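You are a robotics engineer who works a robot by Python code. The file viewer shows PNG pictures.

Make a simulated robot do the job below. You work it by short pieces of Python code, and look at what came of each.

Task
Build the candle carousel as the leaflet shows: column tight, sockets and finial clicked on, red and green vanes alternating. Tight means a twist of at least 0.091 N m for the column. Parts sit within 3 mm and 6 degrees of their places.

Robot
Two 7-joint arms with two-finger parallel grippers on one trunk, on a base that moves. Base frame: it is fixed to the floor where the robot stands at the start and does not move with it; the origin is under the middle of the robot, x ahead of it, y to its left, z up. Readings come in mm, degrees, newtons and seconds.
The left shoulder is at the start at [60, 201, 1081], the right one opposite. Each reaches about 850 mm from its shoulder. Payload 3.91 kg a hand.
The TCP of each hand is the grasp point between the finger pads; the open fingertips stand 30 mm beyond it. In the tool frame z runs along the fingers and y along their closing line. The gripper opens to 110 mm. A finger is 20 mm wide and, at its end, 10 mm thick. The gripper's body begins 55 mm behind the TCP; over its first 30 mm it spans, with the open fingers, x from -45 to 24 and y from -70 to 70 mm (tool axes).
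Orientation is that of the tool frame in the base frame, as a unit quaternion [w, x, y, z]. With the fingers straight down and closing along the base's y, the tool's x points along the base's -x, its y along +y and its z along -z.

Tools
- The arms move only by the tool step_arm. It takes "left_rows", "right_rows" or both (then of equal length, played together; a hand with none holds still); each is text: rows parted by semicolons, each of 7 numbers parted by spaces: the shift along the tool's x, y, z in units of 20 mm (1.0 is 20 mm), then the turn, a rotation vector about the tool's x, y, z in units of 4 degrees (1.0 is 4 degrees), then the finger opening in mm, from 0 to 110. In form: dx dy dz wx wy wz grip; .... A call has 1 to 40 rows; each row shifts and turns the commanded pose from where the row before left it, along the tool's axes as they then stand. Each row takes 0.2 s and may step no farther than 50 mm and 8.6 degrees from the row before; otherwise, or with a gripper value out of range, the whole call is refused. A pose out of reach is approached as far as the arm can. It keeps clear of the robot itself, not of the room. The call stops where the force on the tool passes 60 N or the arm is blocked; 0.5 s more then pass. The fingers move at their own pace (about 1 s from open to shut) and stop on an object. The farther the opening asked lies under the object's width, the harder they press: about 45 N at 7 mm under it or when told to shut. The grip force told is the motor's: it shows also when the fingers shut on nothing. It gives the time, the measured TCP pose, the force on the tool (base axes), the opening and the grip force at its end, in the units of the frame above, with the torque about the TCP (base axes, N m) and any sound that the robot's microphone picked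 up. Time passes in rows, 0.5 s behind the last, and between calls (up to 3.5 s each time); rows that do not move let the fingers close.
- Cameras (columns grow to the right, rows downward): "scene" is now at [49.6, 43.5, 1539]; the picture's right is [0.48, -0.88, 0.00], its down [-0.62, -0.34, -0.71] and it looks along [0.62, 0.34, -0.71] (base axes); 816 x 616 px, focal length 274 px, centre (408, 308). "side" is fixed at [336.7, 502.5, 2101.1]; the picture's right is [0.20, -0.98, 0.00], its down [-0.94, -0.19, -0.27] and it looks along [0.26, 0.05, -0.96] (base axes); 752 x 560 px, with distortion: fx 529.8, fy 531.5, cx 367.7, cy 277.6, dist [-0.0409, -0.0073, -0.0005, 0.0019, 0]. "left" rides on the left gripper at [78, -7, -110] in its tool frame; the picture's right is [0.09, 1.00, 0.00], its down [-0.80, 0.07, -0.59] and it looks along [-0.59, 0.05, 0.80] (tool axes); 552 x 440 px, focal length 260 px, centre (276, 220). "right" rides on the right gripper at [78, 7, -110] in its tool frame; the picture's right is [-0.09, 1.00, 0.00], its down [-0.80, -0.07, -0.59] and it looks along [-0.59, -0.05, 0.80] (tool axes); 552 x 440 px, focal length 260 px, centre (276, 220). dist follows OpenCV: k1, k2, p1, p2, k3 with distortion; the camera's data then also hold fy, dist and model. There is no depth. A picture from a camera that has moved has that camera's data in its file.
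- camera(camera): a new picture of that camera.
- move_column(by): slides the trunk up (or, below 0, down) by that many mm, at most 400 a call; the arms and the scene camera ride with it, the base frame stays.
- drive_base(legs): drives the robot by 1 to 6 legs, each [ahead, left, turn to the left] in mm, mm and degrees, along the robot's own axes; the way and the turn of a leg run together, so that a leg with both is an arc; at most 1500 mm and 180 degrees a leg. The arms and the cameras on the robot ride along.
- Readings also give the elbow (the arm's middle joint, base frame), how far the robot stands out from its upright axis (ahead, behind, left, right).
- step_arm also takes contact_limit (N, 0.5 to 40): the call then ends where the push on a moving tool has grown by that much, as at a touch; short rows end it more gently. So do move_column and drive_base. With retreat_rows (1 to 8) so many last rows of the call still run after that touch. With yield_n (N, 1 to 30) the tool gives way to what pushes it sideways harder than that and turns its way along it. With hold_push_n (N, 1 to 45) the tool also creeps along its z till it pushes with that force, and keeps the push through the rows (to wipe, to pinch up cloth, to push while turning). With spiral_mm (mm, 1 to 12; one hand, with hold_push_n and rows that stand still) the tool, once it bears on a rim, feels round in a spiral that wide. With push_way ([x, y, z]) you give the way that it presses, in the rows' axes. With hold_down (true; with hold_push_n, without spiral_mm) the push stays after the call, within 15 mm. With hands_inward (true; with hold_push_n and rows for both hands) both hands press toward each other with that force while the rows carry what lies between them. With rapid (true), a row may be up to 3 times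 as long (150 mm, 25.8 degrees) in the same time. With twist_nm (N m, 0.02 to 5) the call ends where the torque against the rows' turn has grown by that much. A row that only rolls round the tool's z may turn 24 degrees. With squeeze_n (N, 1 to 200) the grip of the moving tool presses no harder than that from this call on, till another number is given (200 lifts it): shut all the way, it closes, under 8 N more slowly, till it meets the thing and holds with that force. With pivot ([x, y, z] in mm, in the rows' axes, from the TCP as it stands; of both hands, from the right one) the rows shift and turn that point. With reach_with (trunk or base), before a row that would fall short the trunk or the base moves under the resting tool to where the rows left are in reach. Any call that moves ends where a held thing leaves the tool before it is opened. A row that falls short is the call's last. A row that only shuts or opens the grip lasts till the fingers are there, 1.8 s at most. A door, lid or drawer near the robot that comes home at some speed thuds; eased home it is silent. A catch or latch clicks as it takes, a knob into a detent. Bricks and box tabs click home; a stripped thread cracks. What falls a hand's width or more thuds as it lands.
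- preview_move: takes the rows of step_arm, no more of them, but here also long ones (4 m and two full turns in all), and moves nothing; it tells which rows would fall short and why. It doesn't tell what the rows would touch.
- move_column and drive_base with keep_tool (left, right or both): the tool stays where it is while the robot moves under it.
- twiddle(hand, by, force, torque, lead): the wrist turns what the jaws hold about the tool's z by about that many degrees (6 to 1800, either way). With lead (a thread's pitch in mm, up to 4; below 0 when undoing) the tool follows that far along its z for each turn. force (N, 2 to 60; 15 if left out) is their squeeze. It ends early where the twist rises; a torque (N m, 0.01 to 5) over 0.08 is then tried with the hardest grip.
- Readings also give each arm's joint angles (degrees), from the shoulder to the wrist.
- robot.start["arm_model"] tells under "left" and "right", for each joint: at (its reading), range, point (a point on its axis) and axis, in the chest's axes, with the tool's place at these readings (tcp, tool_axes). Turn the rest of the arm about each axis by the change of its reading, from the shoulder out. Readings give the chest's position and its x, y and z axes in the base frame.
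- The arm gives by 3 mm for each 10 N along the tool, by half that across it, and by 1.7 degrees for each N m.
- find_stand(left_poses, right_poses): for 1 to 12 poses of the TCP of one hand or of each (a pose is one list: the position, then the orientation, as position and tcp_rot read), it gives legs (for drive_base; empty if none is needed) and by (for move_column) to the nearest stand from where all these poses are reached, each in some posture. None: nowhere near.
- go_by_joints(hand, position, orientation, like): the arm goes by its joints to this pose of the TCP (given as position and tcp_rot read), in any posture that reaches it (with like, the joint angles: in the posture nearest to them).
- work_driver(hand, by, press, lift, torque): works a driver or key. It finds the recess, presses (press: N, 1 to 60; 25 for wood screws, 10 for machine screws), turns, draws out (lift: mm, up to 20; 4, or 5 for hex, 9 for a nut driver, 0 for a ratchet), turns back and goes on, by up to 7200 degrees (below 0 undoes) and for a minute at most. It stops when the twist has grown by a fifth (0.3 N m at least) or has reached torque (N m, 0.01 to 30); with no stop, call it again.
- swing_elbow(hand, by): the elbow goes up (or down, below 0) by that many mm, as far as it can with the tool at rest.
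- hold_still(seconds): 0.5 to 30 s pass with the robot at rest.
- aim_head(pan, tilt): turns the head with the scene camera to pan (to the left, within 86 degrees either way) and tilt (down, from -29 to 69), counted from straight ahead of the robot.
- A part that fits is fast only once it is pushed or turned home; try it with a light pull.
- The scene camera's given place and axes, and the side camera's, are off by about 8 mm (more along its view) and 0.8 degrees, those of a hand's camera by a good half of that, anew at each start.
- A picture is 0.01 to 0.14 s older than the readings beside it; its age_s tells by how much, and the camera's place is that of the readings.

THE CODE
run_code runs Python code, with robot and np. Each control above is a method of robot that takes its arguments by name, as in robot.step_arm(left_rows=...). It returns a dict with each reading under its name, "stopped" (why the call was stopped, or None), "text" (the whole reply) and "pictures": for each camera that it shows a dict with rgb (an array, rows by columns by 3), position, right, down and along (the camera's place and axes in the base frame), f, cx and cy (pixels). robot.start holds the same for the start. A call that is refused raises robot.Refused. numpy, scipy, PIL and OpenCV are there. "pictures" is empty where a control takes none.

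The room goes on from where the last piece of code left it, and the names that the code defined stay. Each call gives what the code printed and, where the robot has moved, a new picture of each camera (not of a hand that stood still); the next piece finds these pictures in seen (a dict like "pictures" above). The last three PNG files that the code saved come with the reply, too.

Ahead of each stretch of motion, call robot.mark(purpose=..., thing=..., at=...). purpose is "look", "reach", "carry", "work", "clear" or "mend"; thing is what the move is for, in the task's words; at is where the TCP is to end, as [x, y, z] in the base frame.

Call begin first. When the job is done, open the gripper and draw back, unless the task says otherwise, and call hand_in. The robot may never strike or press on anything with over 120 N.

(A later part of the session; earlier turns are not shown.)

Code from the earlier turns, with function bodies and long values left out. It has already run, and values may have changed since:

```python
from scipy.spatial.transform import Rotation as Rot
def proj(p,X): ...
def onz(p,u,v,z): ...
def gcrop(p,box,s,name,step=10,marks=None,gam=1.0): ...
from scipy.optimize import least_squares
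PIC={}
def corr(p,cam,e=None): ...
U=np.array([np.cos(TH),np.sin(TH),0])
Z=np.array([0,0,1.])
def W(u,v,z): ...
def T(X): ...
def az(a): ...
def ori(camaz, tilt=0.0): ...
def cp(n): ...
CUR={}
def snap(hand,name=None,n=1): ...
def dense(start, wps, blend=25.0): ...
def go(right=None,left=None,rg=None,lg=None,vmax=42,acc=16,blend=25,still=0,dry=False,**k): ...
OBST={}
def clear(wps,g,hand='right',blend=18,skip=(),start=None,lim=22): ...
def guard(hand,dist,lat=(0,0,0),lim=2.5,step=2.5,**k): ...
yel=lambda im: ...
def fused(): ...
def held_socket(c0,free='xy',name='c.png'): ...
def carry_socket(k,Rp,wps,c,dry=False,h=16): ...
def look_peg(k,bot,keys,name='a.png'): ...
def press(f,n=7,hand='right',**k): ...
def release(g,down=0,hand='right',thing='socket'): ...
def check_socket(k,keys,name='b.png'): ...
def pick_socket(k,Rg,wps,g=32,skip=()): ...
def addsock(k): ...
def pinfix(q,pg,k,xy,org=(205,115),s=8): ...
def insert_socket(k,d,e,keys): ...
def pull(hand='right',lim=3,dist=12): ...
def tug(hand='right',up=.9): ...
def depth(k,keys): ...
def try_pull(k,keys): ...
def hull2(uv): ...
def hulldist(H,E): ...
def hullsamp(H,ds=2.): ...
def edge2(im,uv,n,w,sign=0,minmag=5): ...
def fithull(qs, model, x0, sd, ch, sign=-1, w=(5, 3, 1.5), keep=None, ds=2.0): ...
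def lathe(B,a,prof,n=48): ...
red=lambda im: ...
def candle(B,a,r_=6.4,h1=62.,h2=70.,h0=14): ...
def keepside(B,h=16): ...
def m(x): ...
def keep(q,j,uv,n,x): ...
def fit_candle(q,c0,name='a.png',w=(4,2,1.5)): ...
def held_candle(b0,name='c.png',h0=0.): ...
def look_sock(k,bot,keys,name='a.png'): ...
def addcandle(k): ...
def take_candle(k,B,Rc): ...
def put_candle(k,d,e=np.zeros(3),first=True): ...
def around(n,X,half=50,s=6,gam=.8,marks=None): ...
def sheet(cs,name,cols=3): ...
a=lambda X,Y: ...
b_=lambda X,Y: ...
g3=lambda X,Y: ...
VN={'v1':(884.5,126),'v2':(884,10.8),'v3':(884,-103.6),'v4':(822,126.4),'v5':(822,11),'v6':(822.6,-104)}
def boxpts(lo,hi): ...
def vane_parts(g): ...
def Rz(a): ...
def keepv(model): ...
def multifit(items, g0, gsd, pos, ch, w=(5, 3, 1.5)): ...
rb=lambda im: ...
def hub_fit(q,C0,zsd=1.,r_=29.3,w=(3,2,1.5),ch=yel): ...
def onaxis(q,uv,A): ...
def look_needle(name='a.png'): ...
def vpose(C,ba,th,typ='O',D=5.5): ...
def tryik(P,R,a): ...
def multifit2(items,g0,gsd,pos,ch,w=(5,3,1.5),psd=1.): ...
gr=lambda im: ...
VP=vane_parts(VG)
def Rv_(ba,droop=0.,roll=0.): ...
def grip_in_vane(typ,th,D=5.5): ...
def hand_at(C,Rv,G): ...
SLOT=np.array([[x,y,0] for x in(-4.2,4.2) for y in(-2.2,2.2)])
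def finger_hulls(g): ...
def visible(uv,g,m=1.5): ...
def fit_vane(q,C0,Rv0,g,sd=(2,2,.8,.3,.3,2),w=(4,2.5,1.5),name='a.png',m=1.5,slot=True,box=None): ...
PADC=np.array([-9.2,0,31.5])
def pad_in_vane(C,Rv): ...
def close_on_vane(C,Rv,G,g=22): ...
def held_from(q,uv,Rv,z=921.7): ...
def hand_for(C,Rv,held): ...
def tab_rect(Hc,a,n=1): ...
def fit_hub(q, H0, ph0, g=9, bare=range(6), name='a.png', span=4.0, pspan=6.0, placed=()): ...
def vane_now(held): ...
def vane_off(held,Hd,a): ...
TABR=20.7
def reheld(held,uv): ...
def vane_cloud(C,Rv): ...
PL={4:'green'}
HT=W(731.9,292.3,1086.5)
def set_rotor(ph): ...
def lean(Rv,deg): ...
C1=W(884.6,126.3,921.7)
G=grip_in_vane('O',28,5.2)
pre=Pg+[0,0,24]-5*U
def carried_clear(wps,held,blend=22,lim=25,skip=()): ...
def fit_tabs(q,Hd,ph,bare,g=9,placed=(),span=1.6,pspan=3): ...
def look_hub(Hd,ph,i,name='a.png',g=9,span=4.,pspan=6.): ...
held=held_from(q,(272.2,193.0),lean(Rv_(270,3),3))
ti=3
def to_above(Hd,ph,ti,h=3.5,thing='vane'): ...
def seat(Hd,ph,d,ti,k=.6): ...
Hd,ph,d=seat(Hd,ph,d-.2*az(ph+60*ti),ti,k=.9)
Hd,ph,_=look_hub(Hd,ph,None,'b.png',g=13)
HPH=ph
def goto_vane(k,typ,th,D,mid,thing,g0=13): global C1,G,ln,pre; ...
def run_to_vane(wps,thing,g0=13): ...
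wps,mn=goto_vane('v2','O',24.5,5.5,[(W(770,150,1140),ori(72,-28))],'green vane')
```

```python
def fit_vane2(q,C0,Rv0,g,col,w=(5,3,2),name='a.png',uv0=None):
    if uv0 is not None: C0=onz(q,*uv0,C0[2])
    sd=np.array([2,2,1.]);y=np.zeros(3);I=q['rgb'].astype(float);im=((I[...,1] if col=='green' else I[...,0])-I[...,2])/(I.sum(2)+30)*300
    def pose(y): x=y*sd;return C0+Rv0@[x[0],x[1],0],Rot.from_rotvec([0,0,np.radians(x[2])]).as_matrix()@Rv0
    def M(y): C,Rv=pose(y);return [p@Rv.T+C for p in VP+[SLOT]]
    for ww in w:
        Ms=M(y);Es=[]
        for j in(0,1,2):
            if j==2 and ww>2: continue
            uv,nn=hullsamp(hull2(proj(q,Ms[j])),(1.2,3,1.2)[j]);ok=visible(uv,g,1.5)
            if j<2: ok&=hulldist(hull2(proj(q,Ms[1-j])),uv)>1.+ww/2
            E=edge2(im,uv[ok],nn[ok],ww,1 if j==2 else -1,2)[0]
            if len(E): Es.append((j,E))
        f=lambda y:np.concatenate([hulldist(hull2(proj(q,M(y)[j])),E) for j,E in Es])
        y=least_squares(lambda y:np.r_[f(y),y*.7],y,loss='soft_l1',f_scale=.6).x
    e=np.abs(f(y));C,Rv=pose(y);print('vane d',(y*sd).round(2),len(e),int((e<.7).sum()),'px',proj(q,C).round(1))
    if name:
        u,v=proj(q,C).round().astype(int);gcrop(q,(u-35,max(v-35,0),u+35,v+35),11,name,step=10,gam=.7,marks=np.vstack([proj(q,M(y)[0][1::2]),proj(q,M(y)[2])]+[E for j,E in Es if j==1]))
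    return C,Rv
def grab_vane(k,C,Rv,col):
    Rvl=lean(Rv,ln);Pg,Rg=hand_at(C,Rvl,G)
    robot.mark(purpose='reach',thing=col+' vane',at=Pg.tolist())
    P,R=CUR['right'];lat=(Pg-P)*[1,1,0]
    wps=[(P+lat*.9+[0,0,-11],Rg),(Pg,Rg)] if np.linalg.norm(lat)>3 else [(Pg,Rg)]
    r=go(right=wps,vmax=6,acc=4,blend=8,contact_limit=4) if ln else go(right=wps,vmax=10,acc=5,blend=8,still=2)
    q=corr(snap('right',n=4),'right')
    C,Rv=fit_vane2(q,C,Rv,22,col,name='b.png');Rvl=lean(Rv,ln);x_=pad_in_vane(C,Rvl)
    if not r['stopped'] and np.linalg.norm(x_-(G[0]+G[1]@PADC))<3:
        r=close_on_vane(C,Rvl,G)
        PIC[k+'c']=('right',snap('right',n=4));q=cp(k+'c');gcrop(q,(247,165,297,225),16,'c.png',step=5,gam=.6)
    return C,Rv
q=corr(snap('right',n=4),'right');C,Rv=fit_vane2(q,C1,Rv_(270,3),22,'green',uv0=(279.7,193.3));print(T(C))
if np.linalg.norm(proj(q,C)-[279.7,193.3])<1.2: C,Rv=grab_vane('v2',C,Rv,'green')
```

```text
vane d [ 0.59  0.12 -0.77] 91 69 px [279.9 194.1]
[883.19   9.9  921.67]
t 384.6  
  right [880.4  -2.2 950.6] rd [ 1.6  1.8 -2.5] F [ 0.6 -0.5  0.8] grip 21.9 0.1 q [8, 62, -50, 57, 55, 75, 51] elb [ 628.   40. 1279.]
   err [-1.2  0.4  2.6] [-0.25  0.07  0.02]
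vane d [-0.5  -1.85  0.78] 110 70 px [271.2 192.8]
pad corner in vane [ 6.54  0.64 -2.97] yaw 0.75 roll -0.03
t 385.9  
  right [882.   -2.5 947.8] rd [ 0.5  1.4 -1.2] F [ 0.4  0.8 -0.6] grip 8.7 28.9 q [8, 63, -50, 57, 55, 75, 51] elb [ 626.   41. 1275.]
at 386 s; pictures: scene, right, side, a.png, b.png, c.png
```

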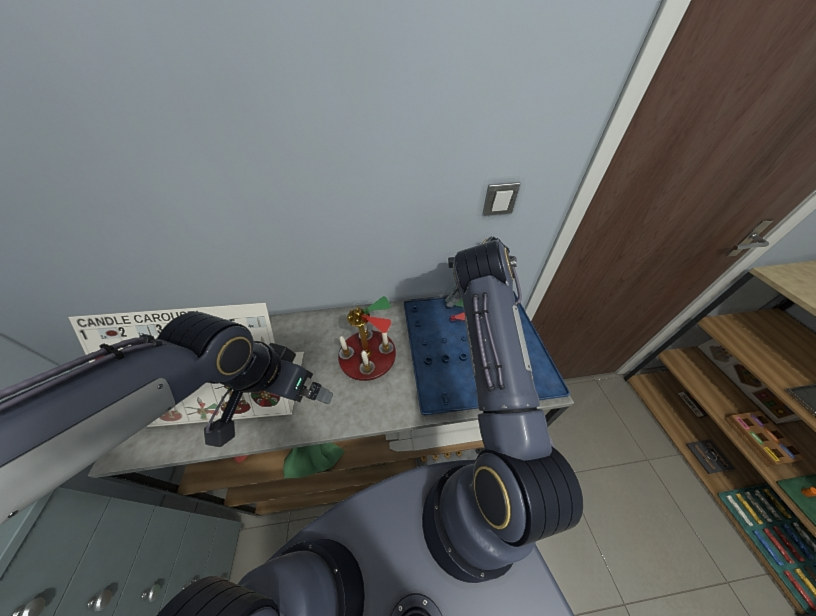

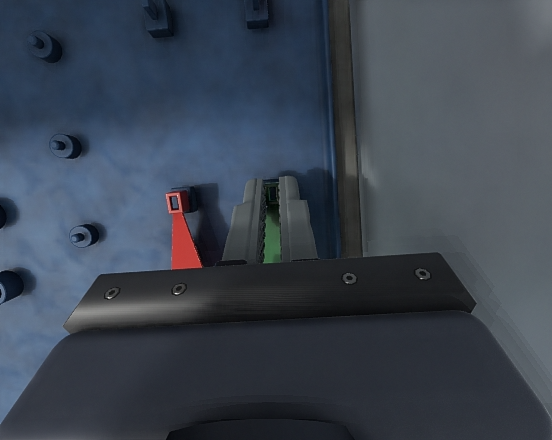

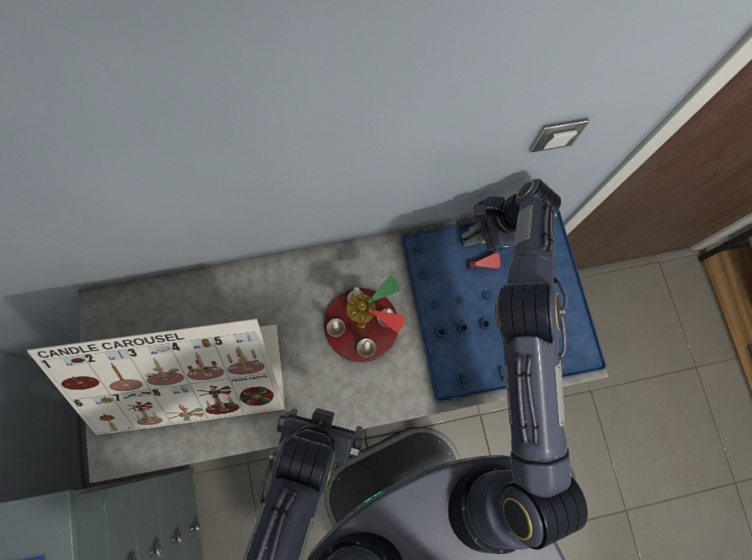

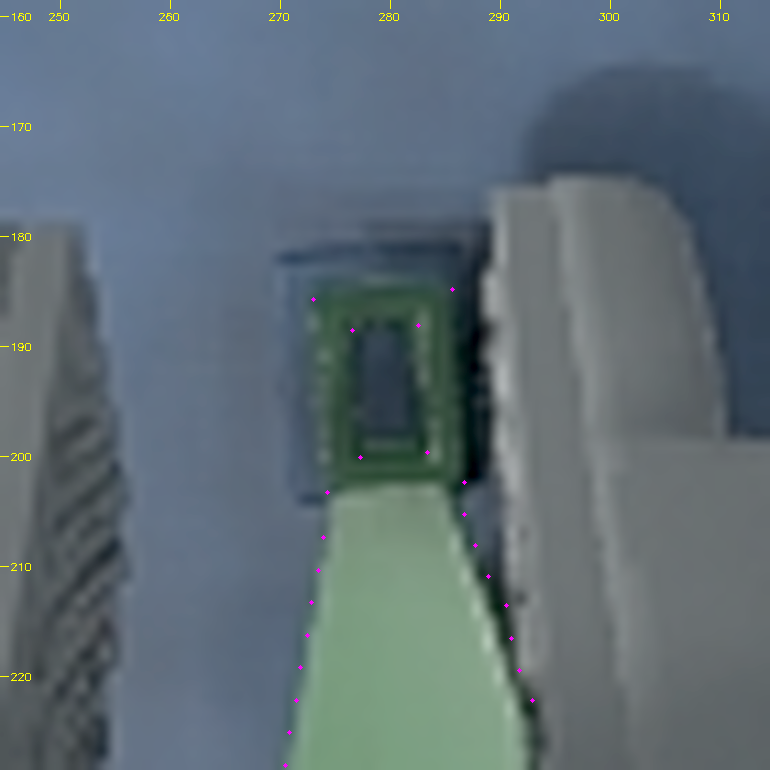

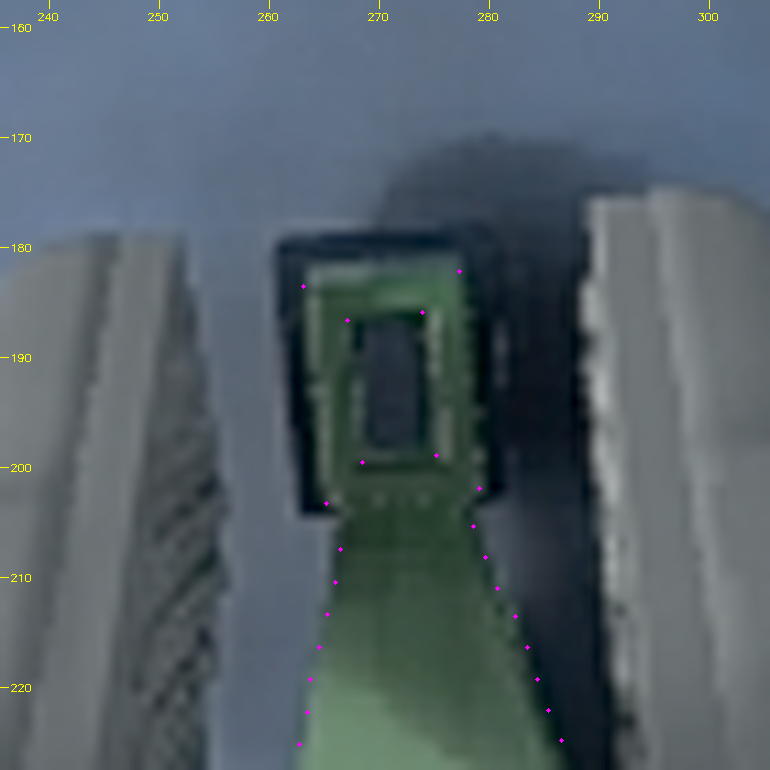

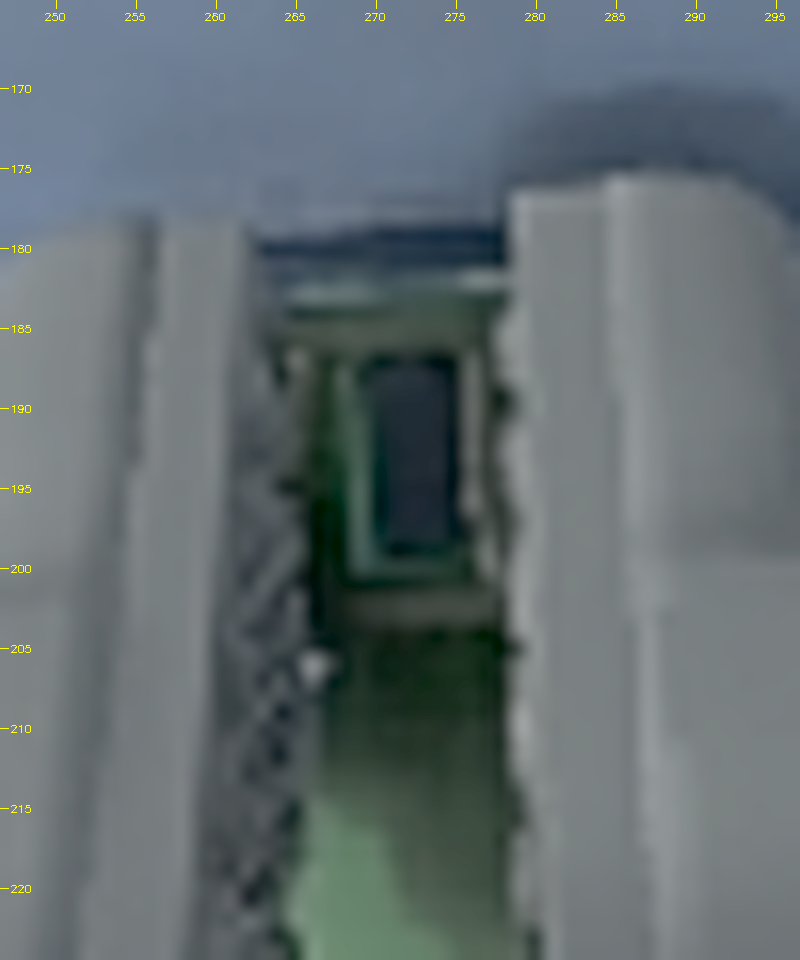

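```python
held=held_from(q if False else cp('v2c'),(272.2,192.8),lean(Rv_(270,3),3));OBST.pop('v2')
ti=0;ba=HPH+60*ti
Ph,Rh=hand_for(HT+TABR*az(ba)+[0,0,27],Rv_(ba),held);P,R=CUR['right']
wps=[(P+[0,0,45]-1.2*U,R),(W(840,95,1110),ori(112,-23)),(W(795,235,1165),ori(175,-17)),(Ph+[0,0,25]+20*az(330),ori(226,-21)),(Ph,Rh)]
mn=clear(wps,9,blend=25,lim=30,skip=('wall',));clear(wps[1:],9,start=wps[0],skip=[n for n in OBST if n!='wall'],lim=60);m2=carried_clear(wps,held,25);go(right=wps,dry=True)
```

```text
held C [-0.68  0.09 29.05]
clear {'column': (27.2, 'finger-1', 1.0), 'hub': (16.0, 'finger-1', 1.0)}
clear {'wall': (4.7, 'body', 0.0)}
carried {'column': (18.5, 1.0), 'hub': (12.5, 1.0)}
24 rows; every row is in reach
at 386 s; pictures: scene, side
```

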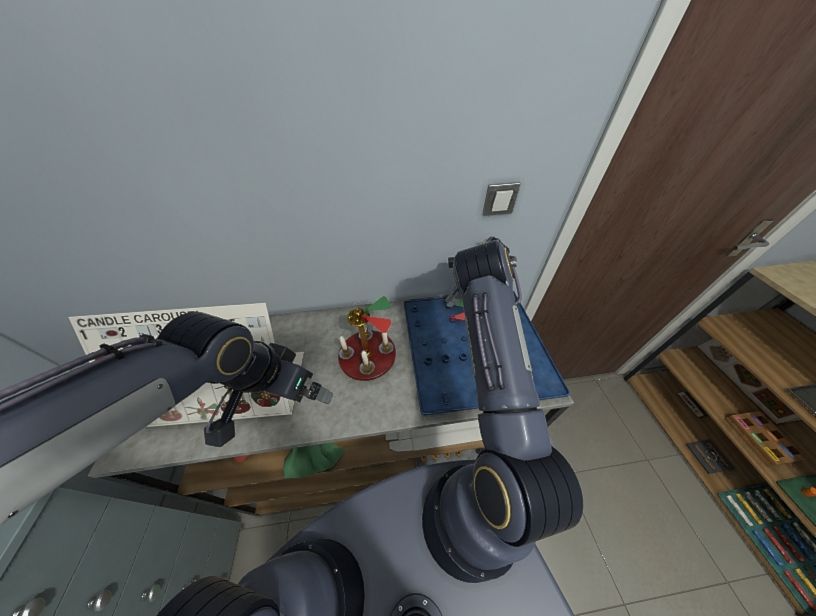

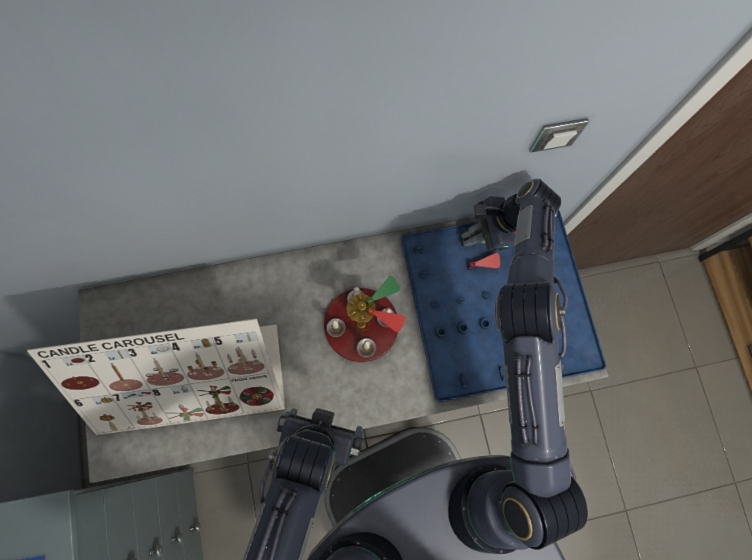

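```python
wps=[(P+[0,0,26]-.8*U,R),(P+W(-30,22,75),ori(95,-25))]+wps[1:]
tt,PP,QQ=dense(CUR['right'],wps,14);print([(round(PP[i][2]-P[2]),round(np.linalg.norm((PP[i]-P)[:2]),1)) for i in range(0,70,6)])
mn=clear(wps,9,blend=14,lim=30,skip=('wall',));m2=carried_clear(wps,held,14)
robot.mark(purpose='carry',thing='green vane',at=Ph.tolist())
r=go(right=wps,vmax=32,acc=8,still=2,blend=14)
Hd,ph,d=look_hub(HT,HPH,ti)
```

```text
[(0, np.float64(0.0)), (3, np.float64(0.1)), (6, np.float64(0.2)), (9, np.float64(0.4)), (12, np.float64(0.6)), (15, np.float64(0.9)), (18, np.float64(1.2)), (21, np.float64(1.8)), (23, np.float64(2.5)), (26, np.float64(3.4)), (29, np.float64(4.5)), (31, np.float64(5.7))]
clear {'column': (27.2, 'finger-1', 1.0), 'hub': (16.0, 'finger-1', 1.0)}
carried {'column': (18.5, 1.0), 'hub': (12.5, 1.0)}
t 393.4  {'right_mean force': [-0.13, -0.14, -0.04]}
  right [ 747.8  318.4 1138.1] rd [ 2.   1.4 -1.5] F [ 0.2 -0.9 -0.2] grip 8.6 28.4 q [-37, 65, -39, 42, 4, 108, -28] elb [ 524.  236. 1347.]
   err [-2.1 -0.3 -2.2] [-0.09 -0.37 -0.05]
hub [ 730.68  291.13 1086.35] rim 66 62 phase 57.11286145559363 score 367 289
   tabs shift [-0.21 -0.86 -0.89] used [1, 2, 3, 4, 5]
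   tab from block foot: out -1.14 side -1.13 down 10.93; roll -0.4 droop -0.1 yaw -0.4
at 393 s; pictures: scene, right, side, a.png
```

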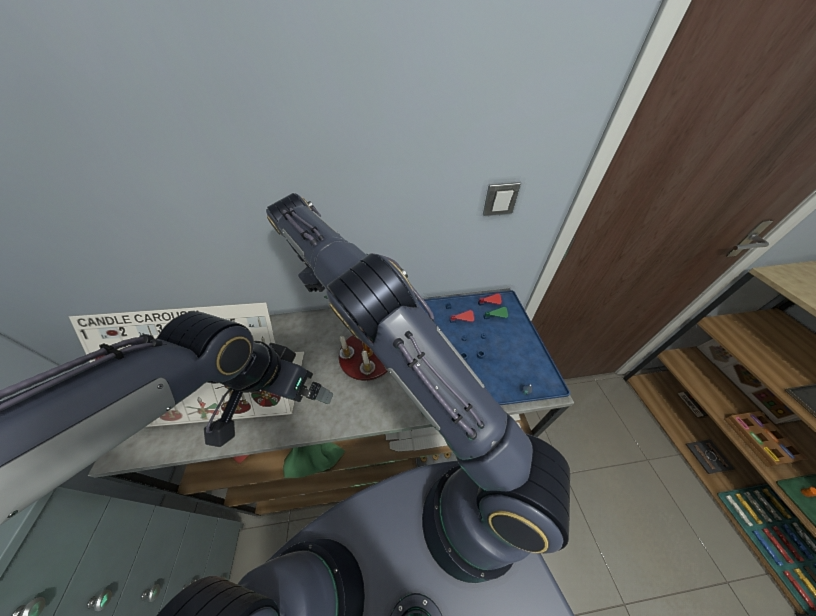

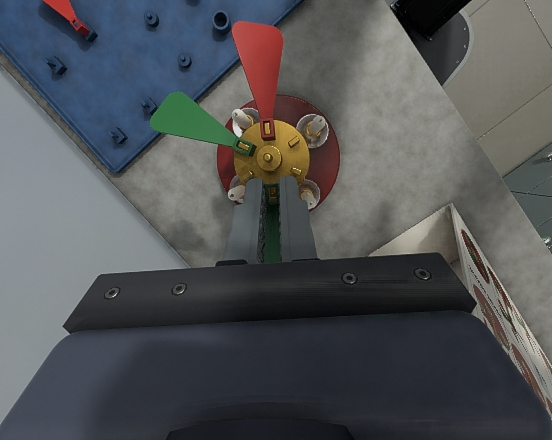

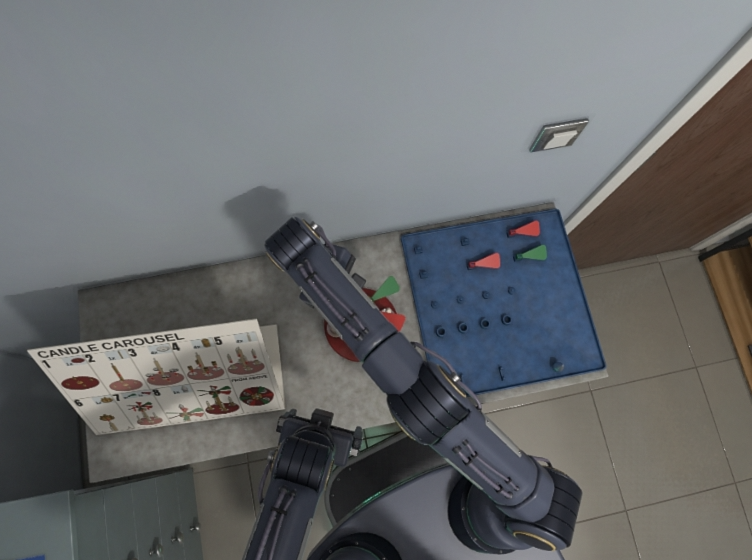

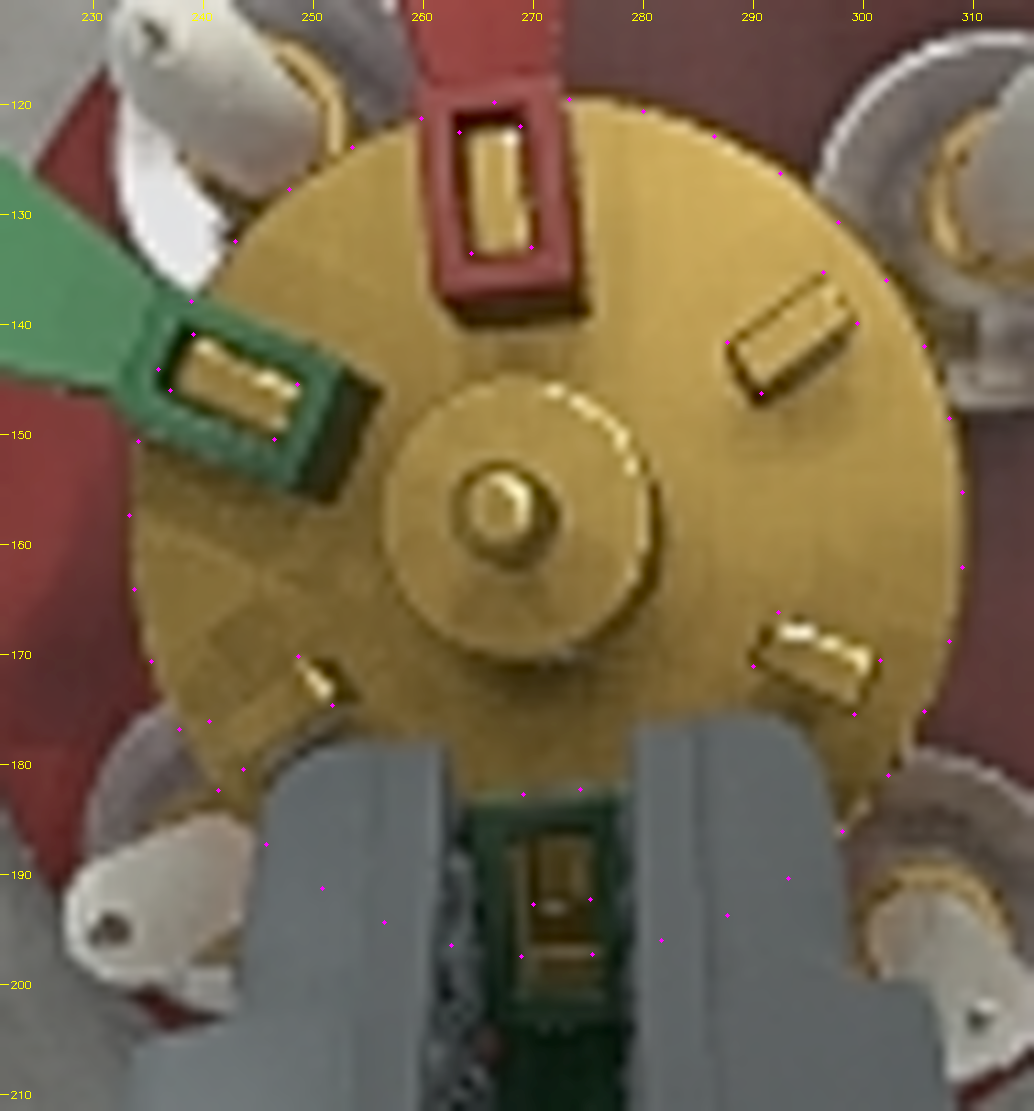

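```python
held=reheld(held,(272.2,193.0))
Hd,ph,d=to_above(Hd,ph,ti,h=4.5,thing='green vane')
if np.hypot(*d[:2])<.9: Hd,ph,d=seat(Hd,ph,d,ti)
```

```text
held C [-0.79  0.07 29.  ]
t 394.3  {'right_mean force': [-0.22, 0.66, -0.08]}
  right [ 749.2  316.8 1130.9] rd [0.1 0.2 0. ] F [ 0.2 -0.1 -0.3] grip 8.6 28.7 q [-37, 65, -39, 43, 4, 106, -28] elb [ 523.  238. 1344.]
   err [ 0.9  0.1 -0.7] [0.06 0.18 0.12]
hub [ 732.2   292.58 1086.38] rim 64 57 phase 55.970091716806714 score 345 321
   tabs shift [ 0.04 -1.29 -0.59] used [1, 2, 3, 4, 5]
   tab from block foot: out 1.30 side -0.57 down 3.78; roll 0.2 droop 0.1 yaw 1.0
at 394 s; pictures: scene, right, side, a.png
```

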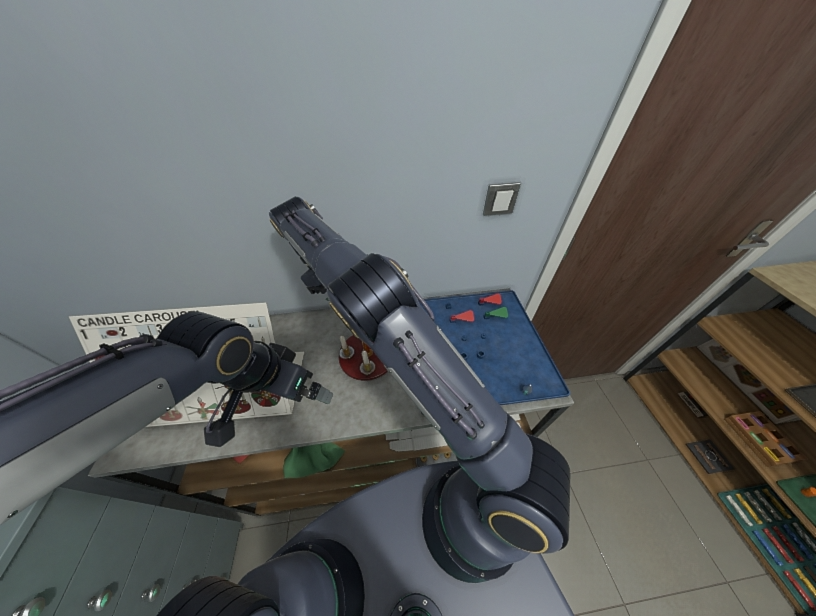

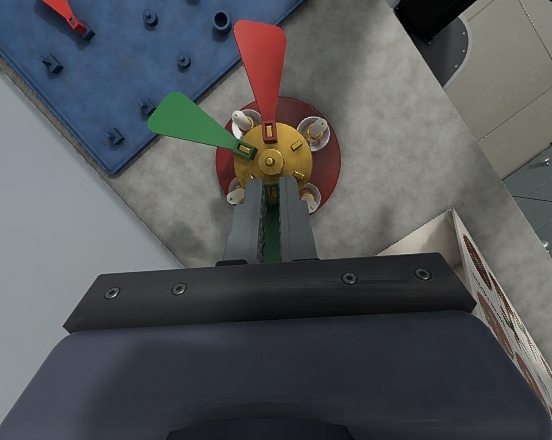

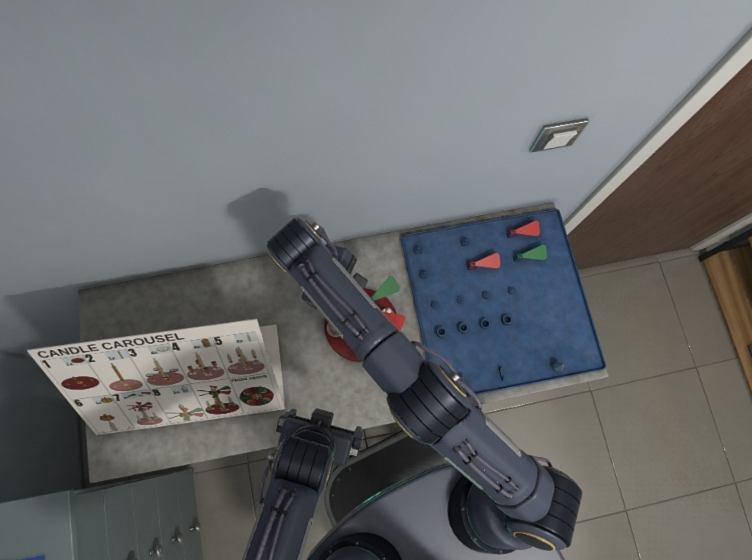

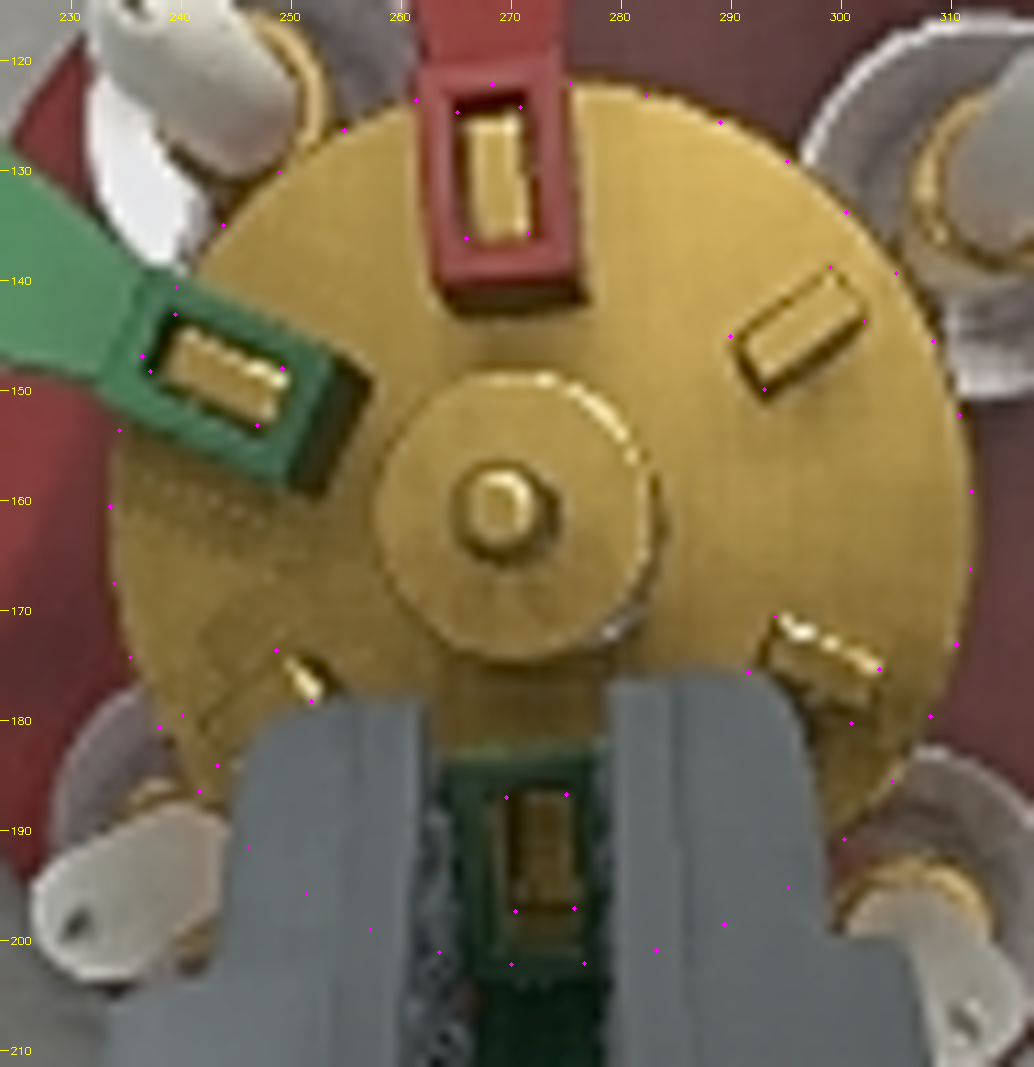

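```python
q=cp('hl');C,Rv=vane_now(held);a=ph+60*ti
print(proj(q,[C,C-14*Rv[:,2],C-18*Z,Hd+TABR*az(a)]).round(2))
I=q['rgb'].astype(float);print(np.c_[np.arange(180,208),I[180:208,271:275].mean(1).round()].astype(int).tolist())
gcrop(q,(257,175,287,210),26,'a.png',step=5,gam=.5)
```

```text
[[272.2  193.  ]
 [273.13 190.72]
 [273.28 190.16]
 [272.65 192.07]]
[[180, 56, 43, 15], [181, 56, 46, 19], [182, 60, 57, 31], [183, 50, 55, 35], [184, 32, 41, 27], [185, 23, 31, 21], [186, 17, 20, 7], [187, 47, 42, 24], [188, 42, 34, 12], [189, 40, 32, 10], [190, 40, 32, 10], [191, 46, 37, 15], [192, 43, 34, 11], [193, 50, 40, 16], [194, 48, 39, 15], [195, 51, 42, 18], [196, 49, 41, 19], [197, 28, 22, 2], [198, 36, 32, 12], [199, 36, 34, 14], [200, 30, 32, 16], [201, 27, 34, 22], [202, 16, 27, 17], [203, 16, 28, 19], [204, 12, 22, 15], [205, 3, 13, 6], [206, 4, 15, 8], [207, 6, 16, 8]]
at 394 s; pictures: a.png
```

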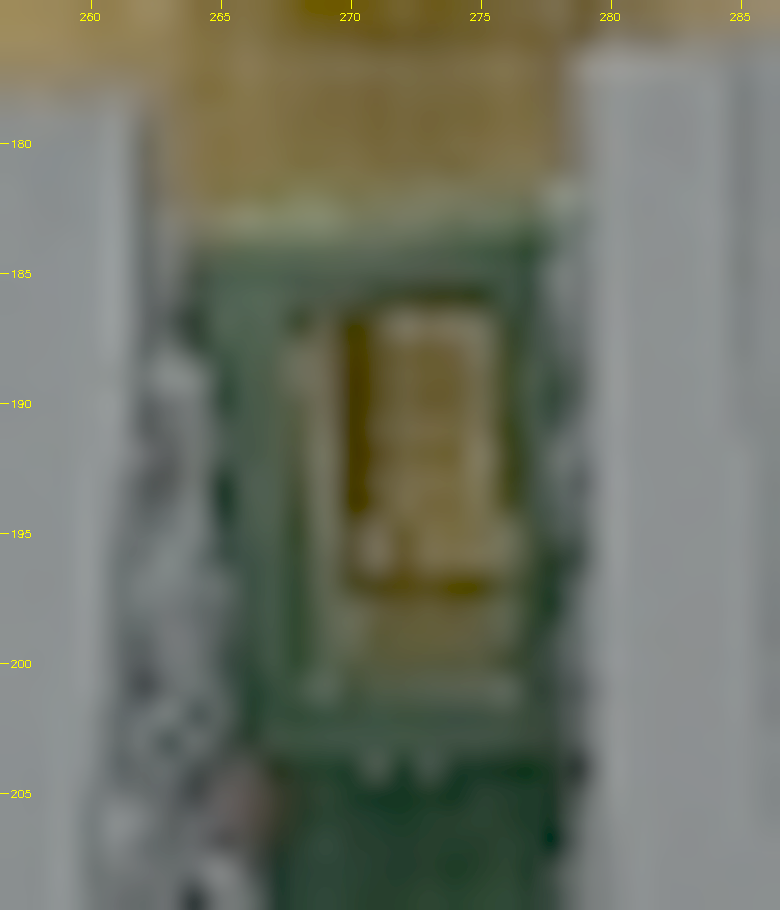

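```python
Hd,ph,d=seat(Hd,ph,d,ti,k=.9)
```

```text
t 397.4 STOP stopped in row 12 (right hand): the force on the tool changed by as much as was asked; the commanded pose now  
  right [ 749.7  317.5 1111.4] rd [ 0.4  1.  -0.3] F [-0.3 -0.9  0.9] grip 8.6 29.1 q [-37, 65, -38, 45, 4, 104, -28] elb [ 526.  240. 1341.]
   sank 19.5 of 22.179066885584596
hub [ 732.19  291.71 1085.67] rim 68 57 phase 55.13406319263476 score 428 296
   tabs shift [-0.09 -0.07 -0.11] used [1, 2, 3, 4, 5]
   tab from block foot: out 0.71 side -0.33 down -15.02; roll 0.1 droop 0.1 yaw 1.3
at 397 s; pictures: scene, right, side, b.png
```

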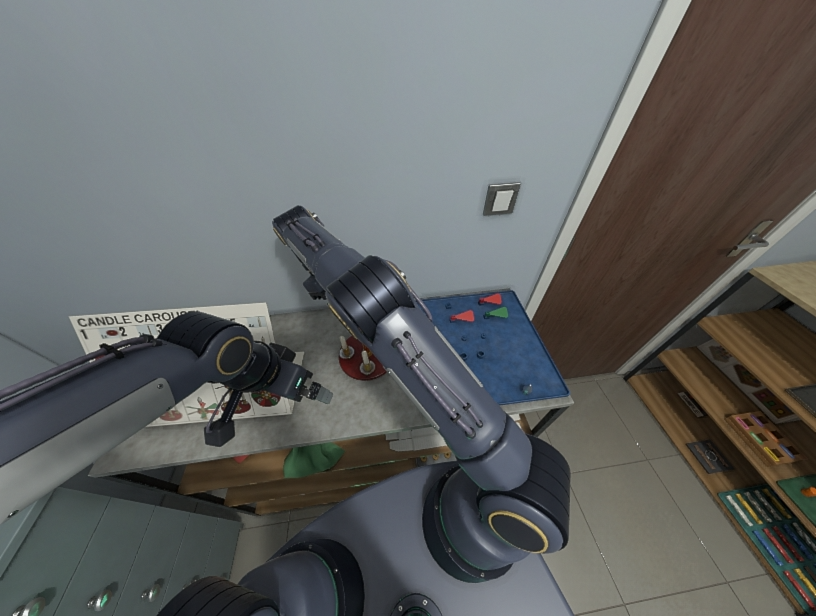

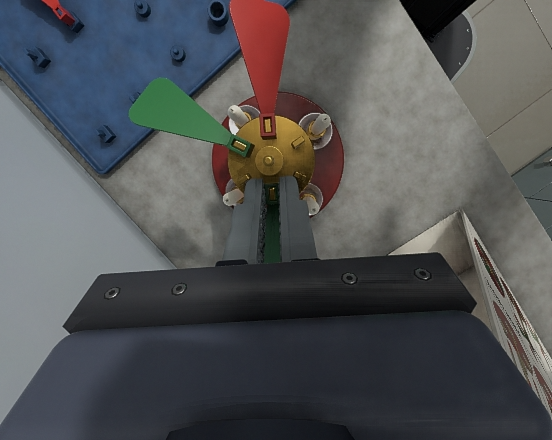

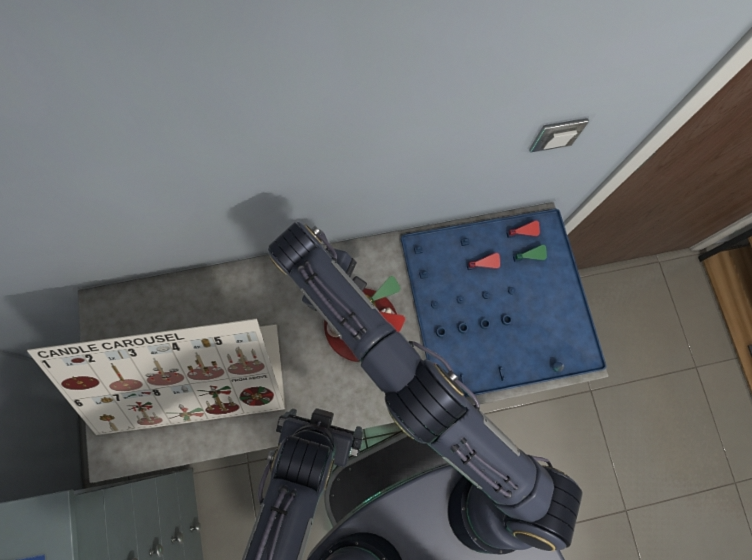

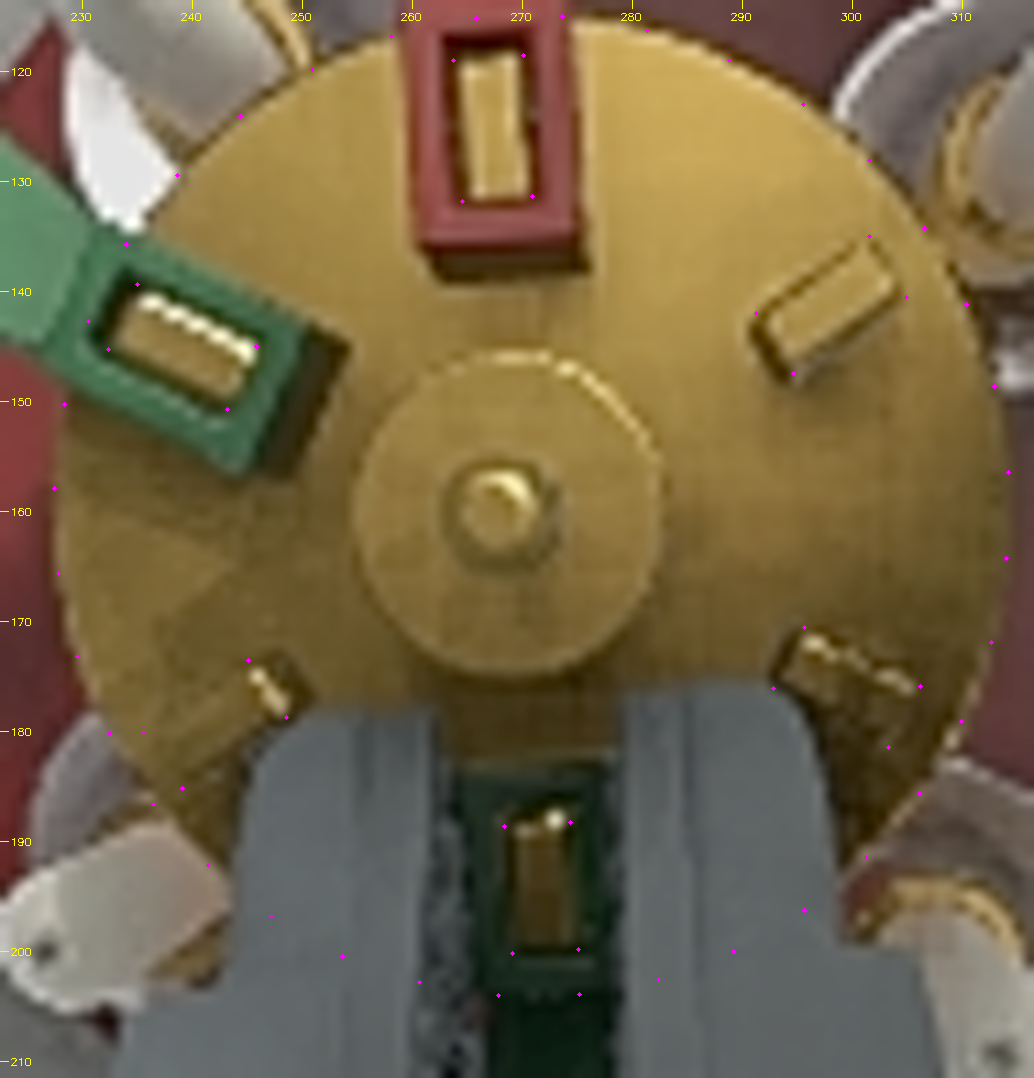

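```python
r=release(13.5,thing='green vane');PL[0]='green'
Hd,ph,_=look_hub(Hd,ph,None,'b.png',g=13.5);HPH=ph;set_rotor(ph)
wps,mn=goto_vane('v5','O',28,5.0,[(W(790,230,1168),ori(175,-17)),(W(812,95,1120),ori(112,-25))],'red vane')
def run_to_vane(wps,col,g0=13.5):
    robot.mark(purpose='reach',thing=col+' vane',at=pre.tolist())
    r=go(right=wps,rg=lambda i,n:g0 if i<max(3,n//3) else 22,blend=22,still=2,vmax=38,acc=10)
    q=corr(snap('right',n=4),'right');C,Rv=fit_vane2(q,C1,Rv_(270,3),22,col);print(T(C));return C,Rv
if mn>10: C,Rv=run_to_vane(wps,'red')
```

```text
t 398.4  {'right_mean force': [0.13, -0.12, 0.05]}
  right [ 749.6  317.7 1111.7] rd [ 0.4  0.9 -0.4] F [ 0.7 -0.3  0.6] grip 13.4 0.1 q [-37, 66, -38, 45, 4, 104, -28] elb [ 526.  240. 1341.]
hub [ 732.03  292.45 1086.16] rim 65 57 phase 56.52268136066655 score 378 262
   tabs shift [-0.35 -0.36 -0.23] used [1, 2, 3, 4, 5]
clear {'column': (36.8, 'finger+1', 0.06), 'hub': (25.1, 'finger+1', 0.07), 'v5': (21.4, 'finger+1', 1.0), 't4': (38.2, 'finger+1', 0.52), 't0': (33.9, 'finger+1', 0.0)}
clear {'wall': (33.9, 'wrist', 0.61)}
24 rows; every row is in reach
t 406.6  {'right_mean force': [0.08, 0.05, -0.33]}
  right [822.2  -4.5 972.5] rd [-0.1  0.4 -2.5] F [ 1.2 -0.3 -0.5] grip 21.6 0.0 q [5, 54, -50, 72, 54, 76, 44] elb [ 604.   38. 1322.]
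   err [ 0.2 -1.1  0.4] [ 0.08 -0.33  0.02]
vane d [-0.71 -0.42 -0.22] 100 67 px [272.5 190.6]
[821.58  11.7  921.74]
at 407 s; pictures: scene, right, side, b.png, a.png
```

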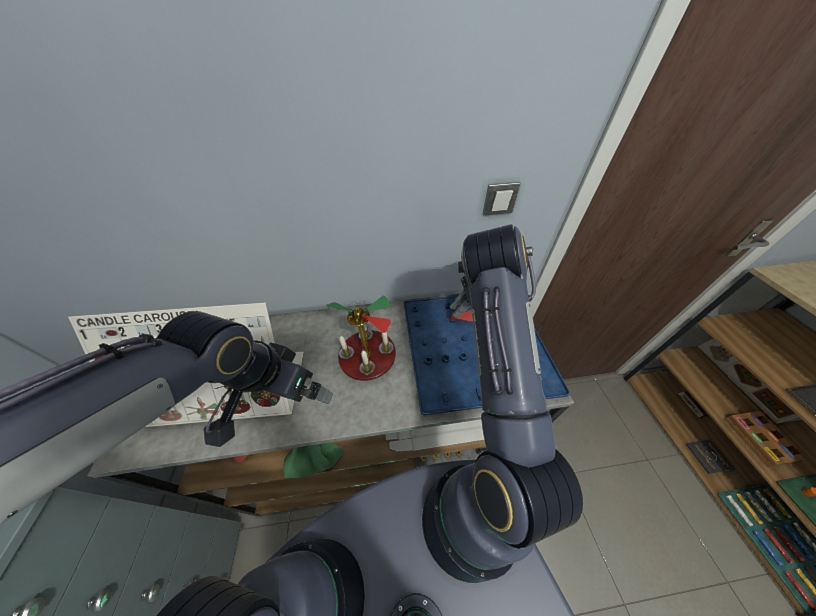

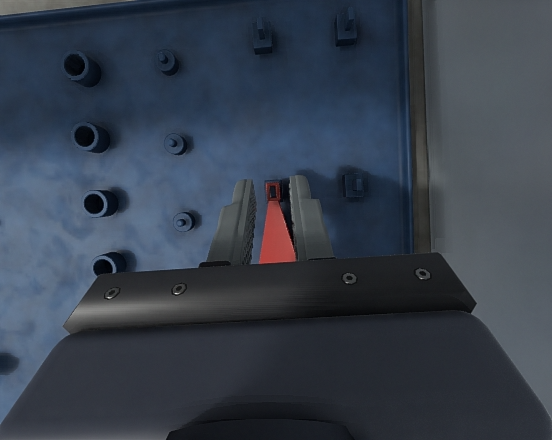

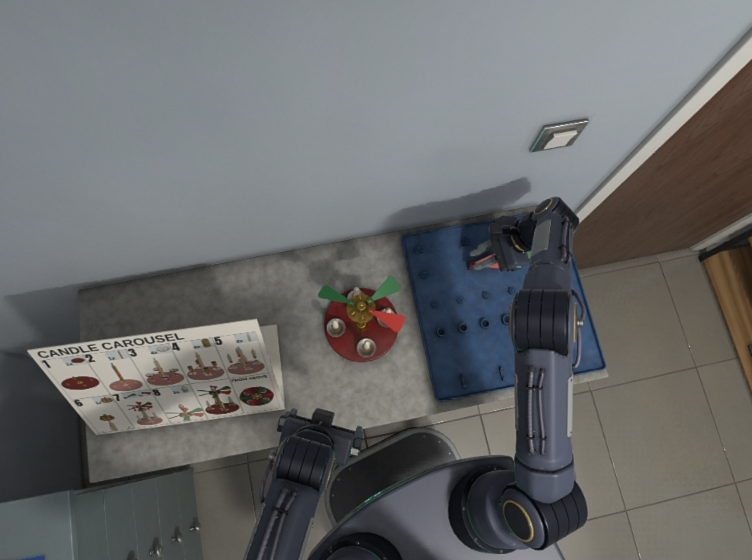

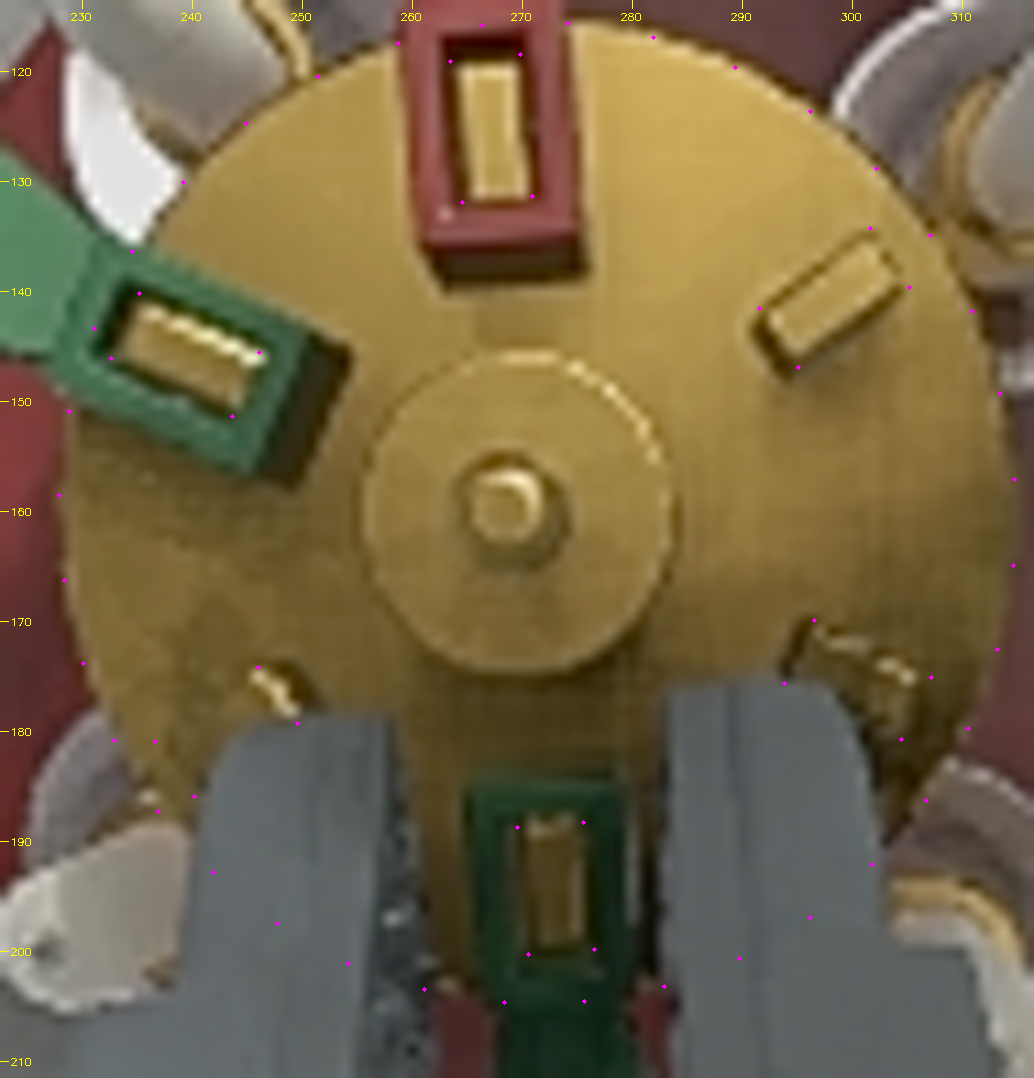

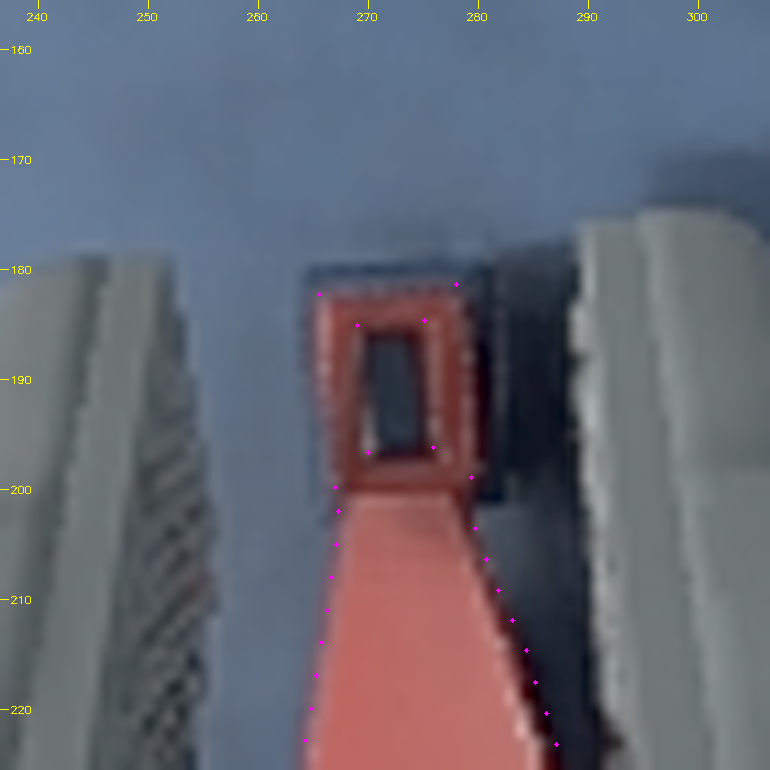

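```python
G=(G[0]+[.4,0,0],G[1])
C,Rv=grab_vane('v5',C,Rv,'red')
```

```text
t 407.9  {'right_mean force': [0.05, -0.06, -0.08]}
  right [822.1  -1.2 947.8] rd [ 1.8  1.  -1.4] F [-0.3  0.8 -0.1] grip 21.6 0.2 q [7, 57, -49, 71, 55, 74, 44] elb [ 615.   35. 1309.]
   err [ 0.6  1.9 -0.3] [ 0.29  0.27 -0.06]
vane d [-0.42 -1.46  0.4 ] 109 86 px [269.2 194.9]
pad corner in vane [ 5.14  1.9  -5.37] yaw 0.47 roll -0.25
t 409.5  
  right [822.   -4.1 947.4] rd [-0.9  2.9 -0.8] F [-0.5  0.7 -0.4] grip 8.5 29.6 q [6, 57, -50, 72, 56, 74, 43] elb [ 615.   36. 1308.]
at 409 s; pictures: scene, right, side, b.png, c.png
```

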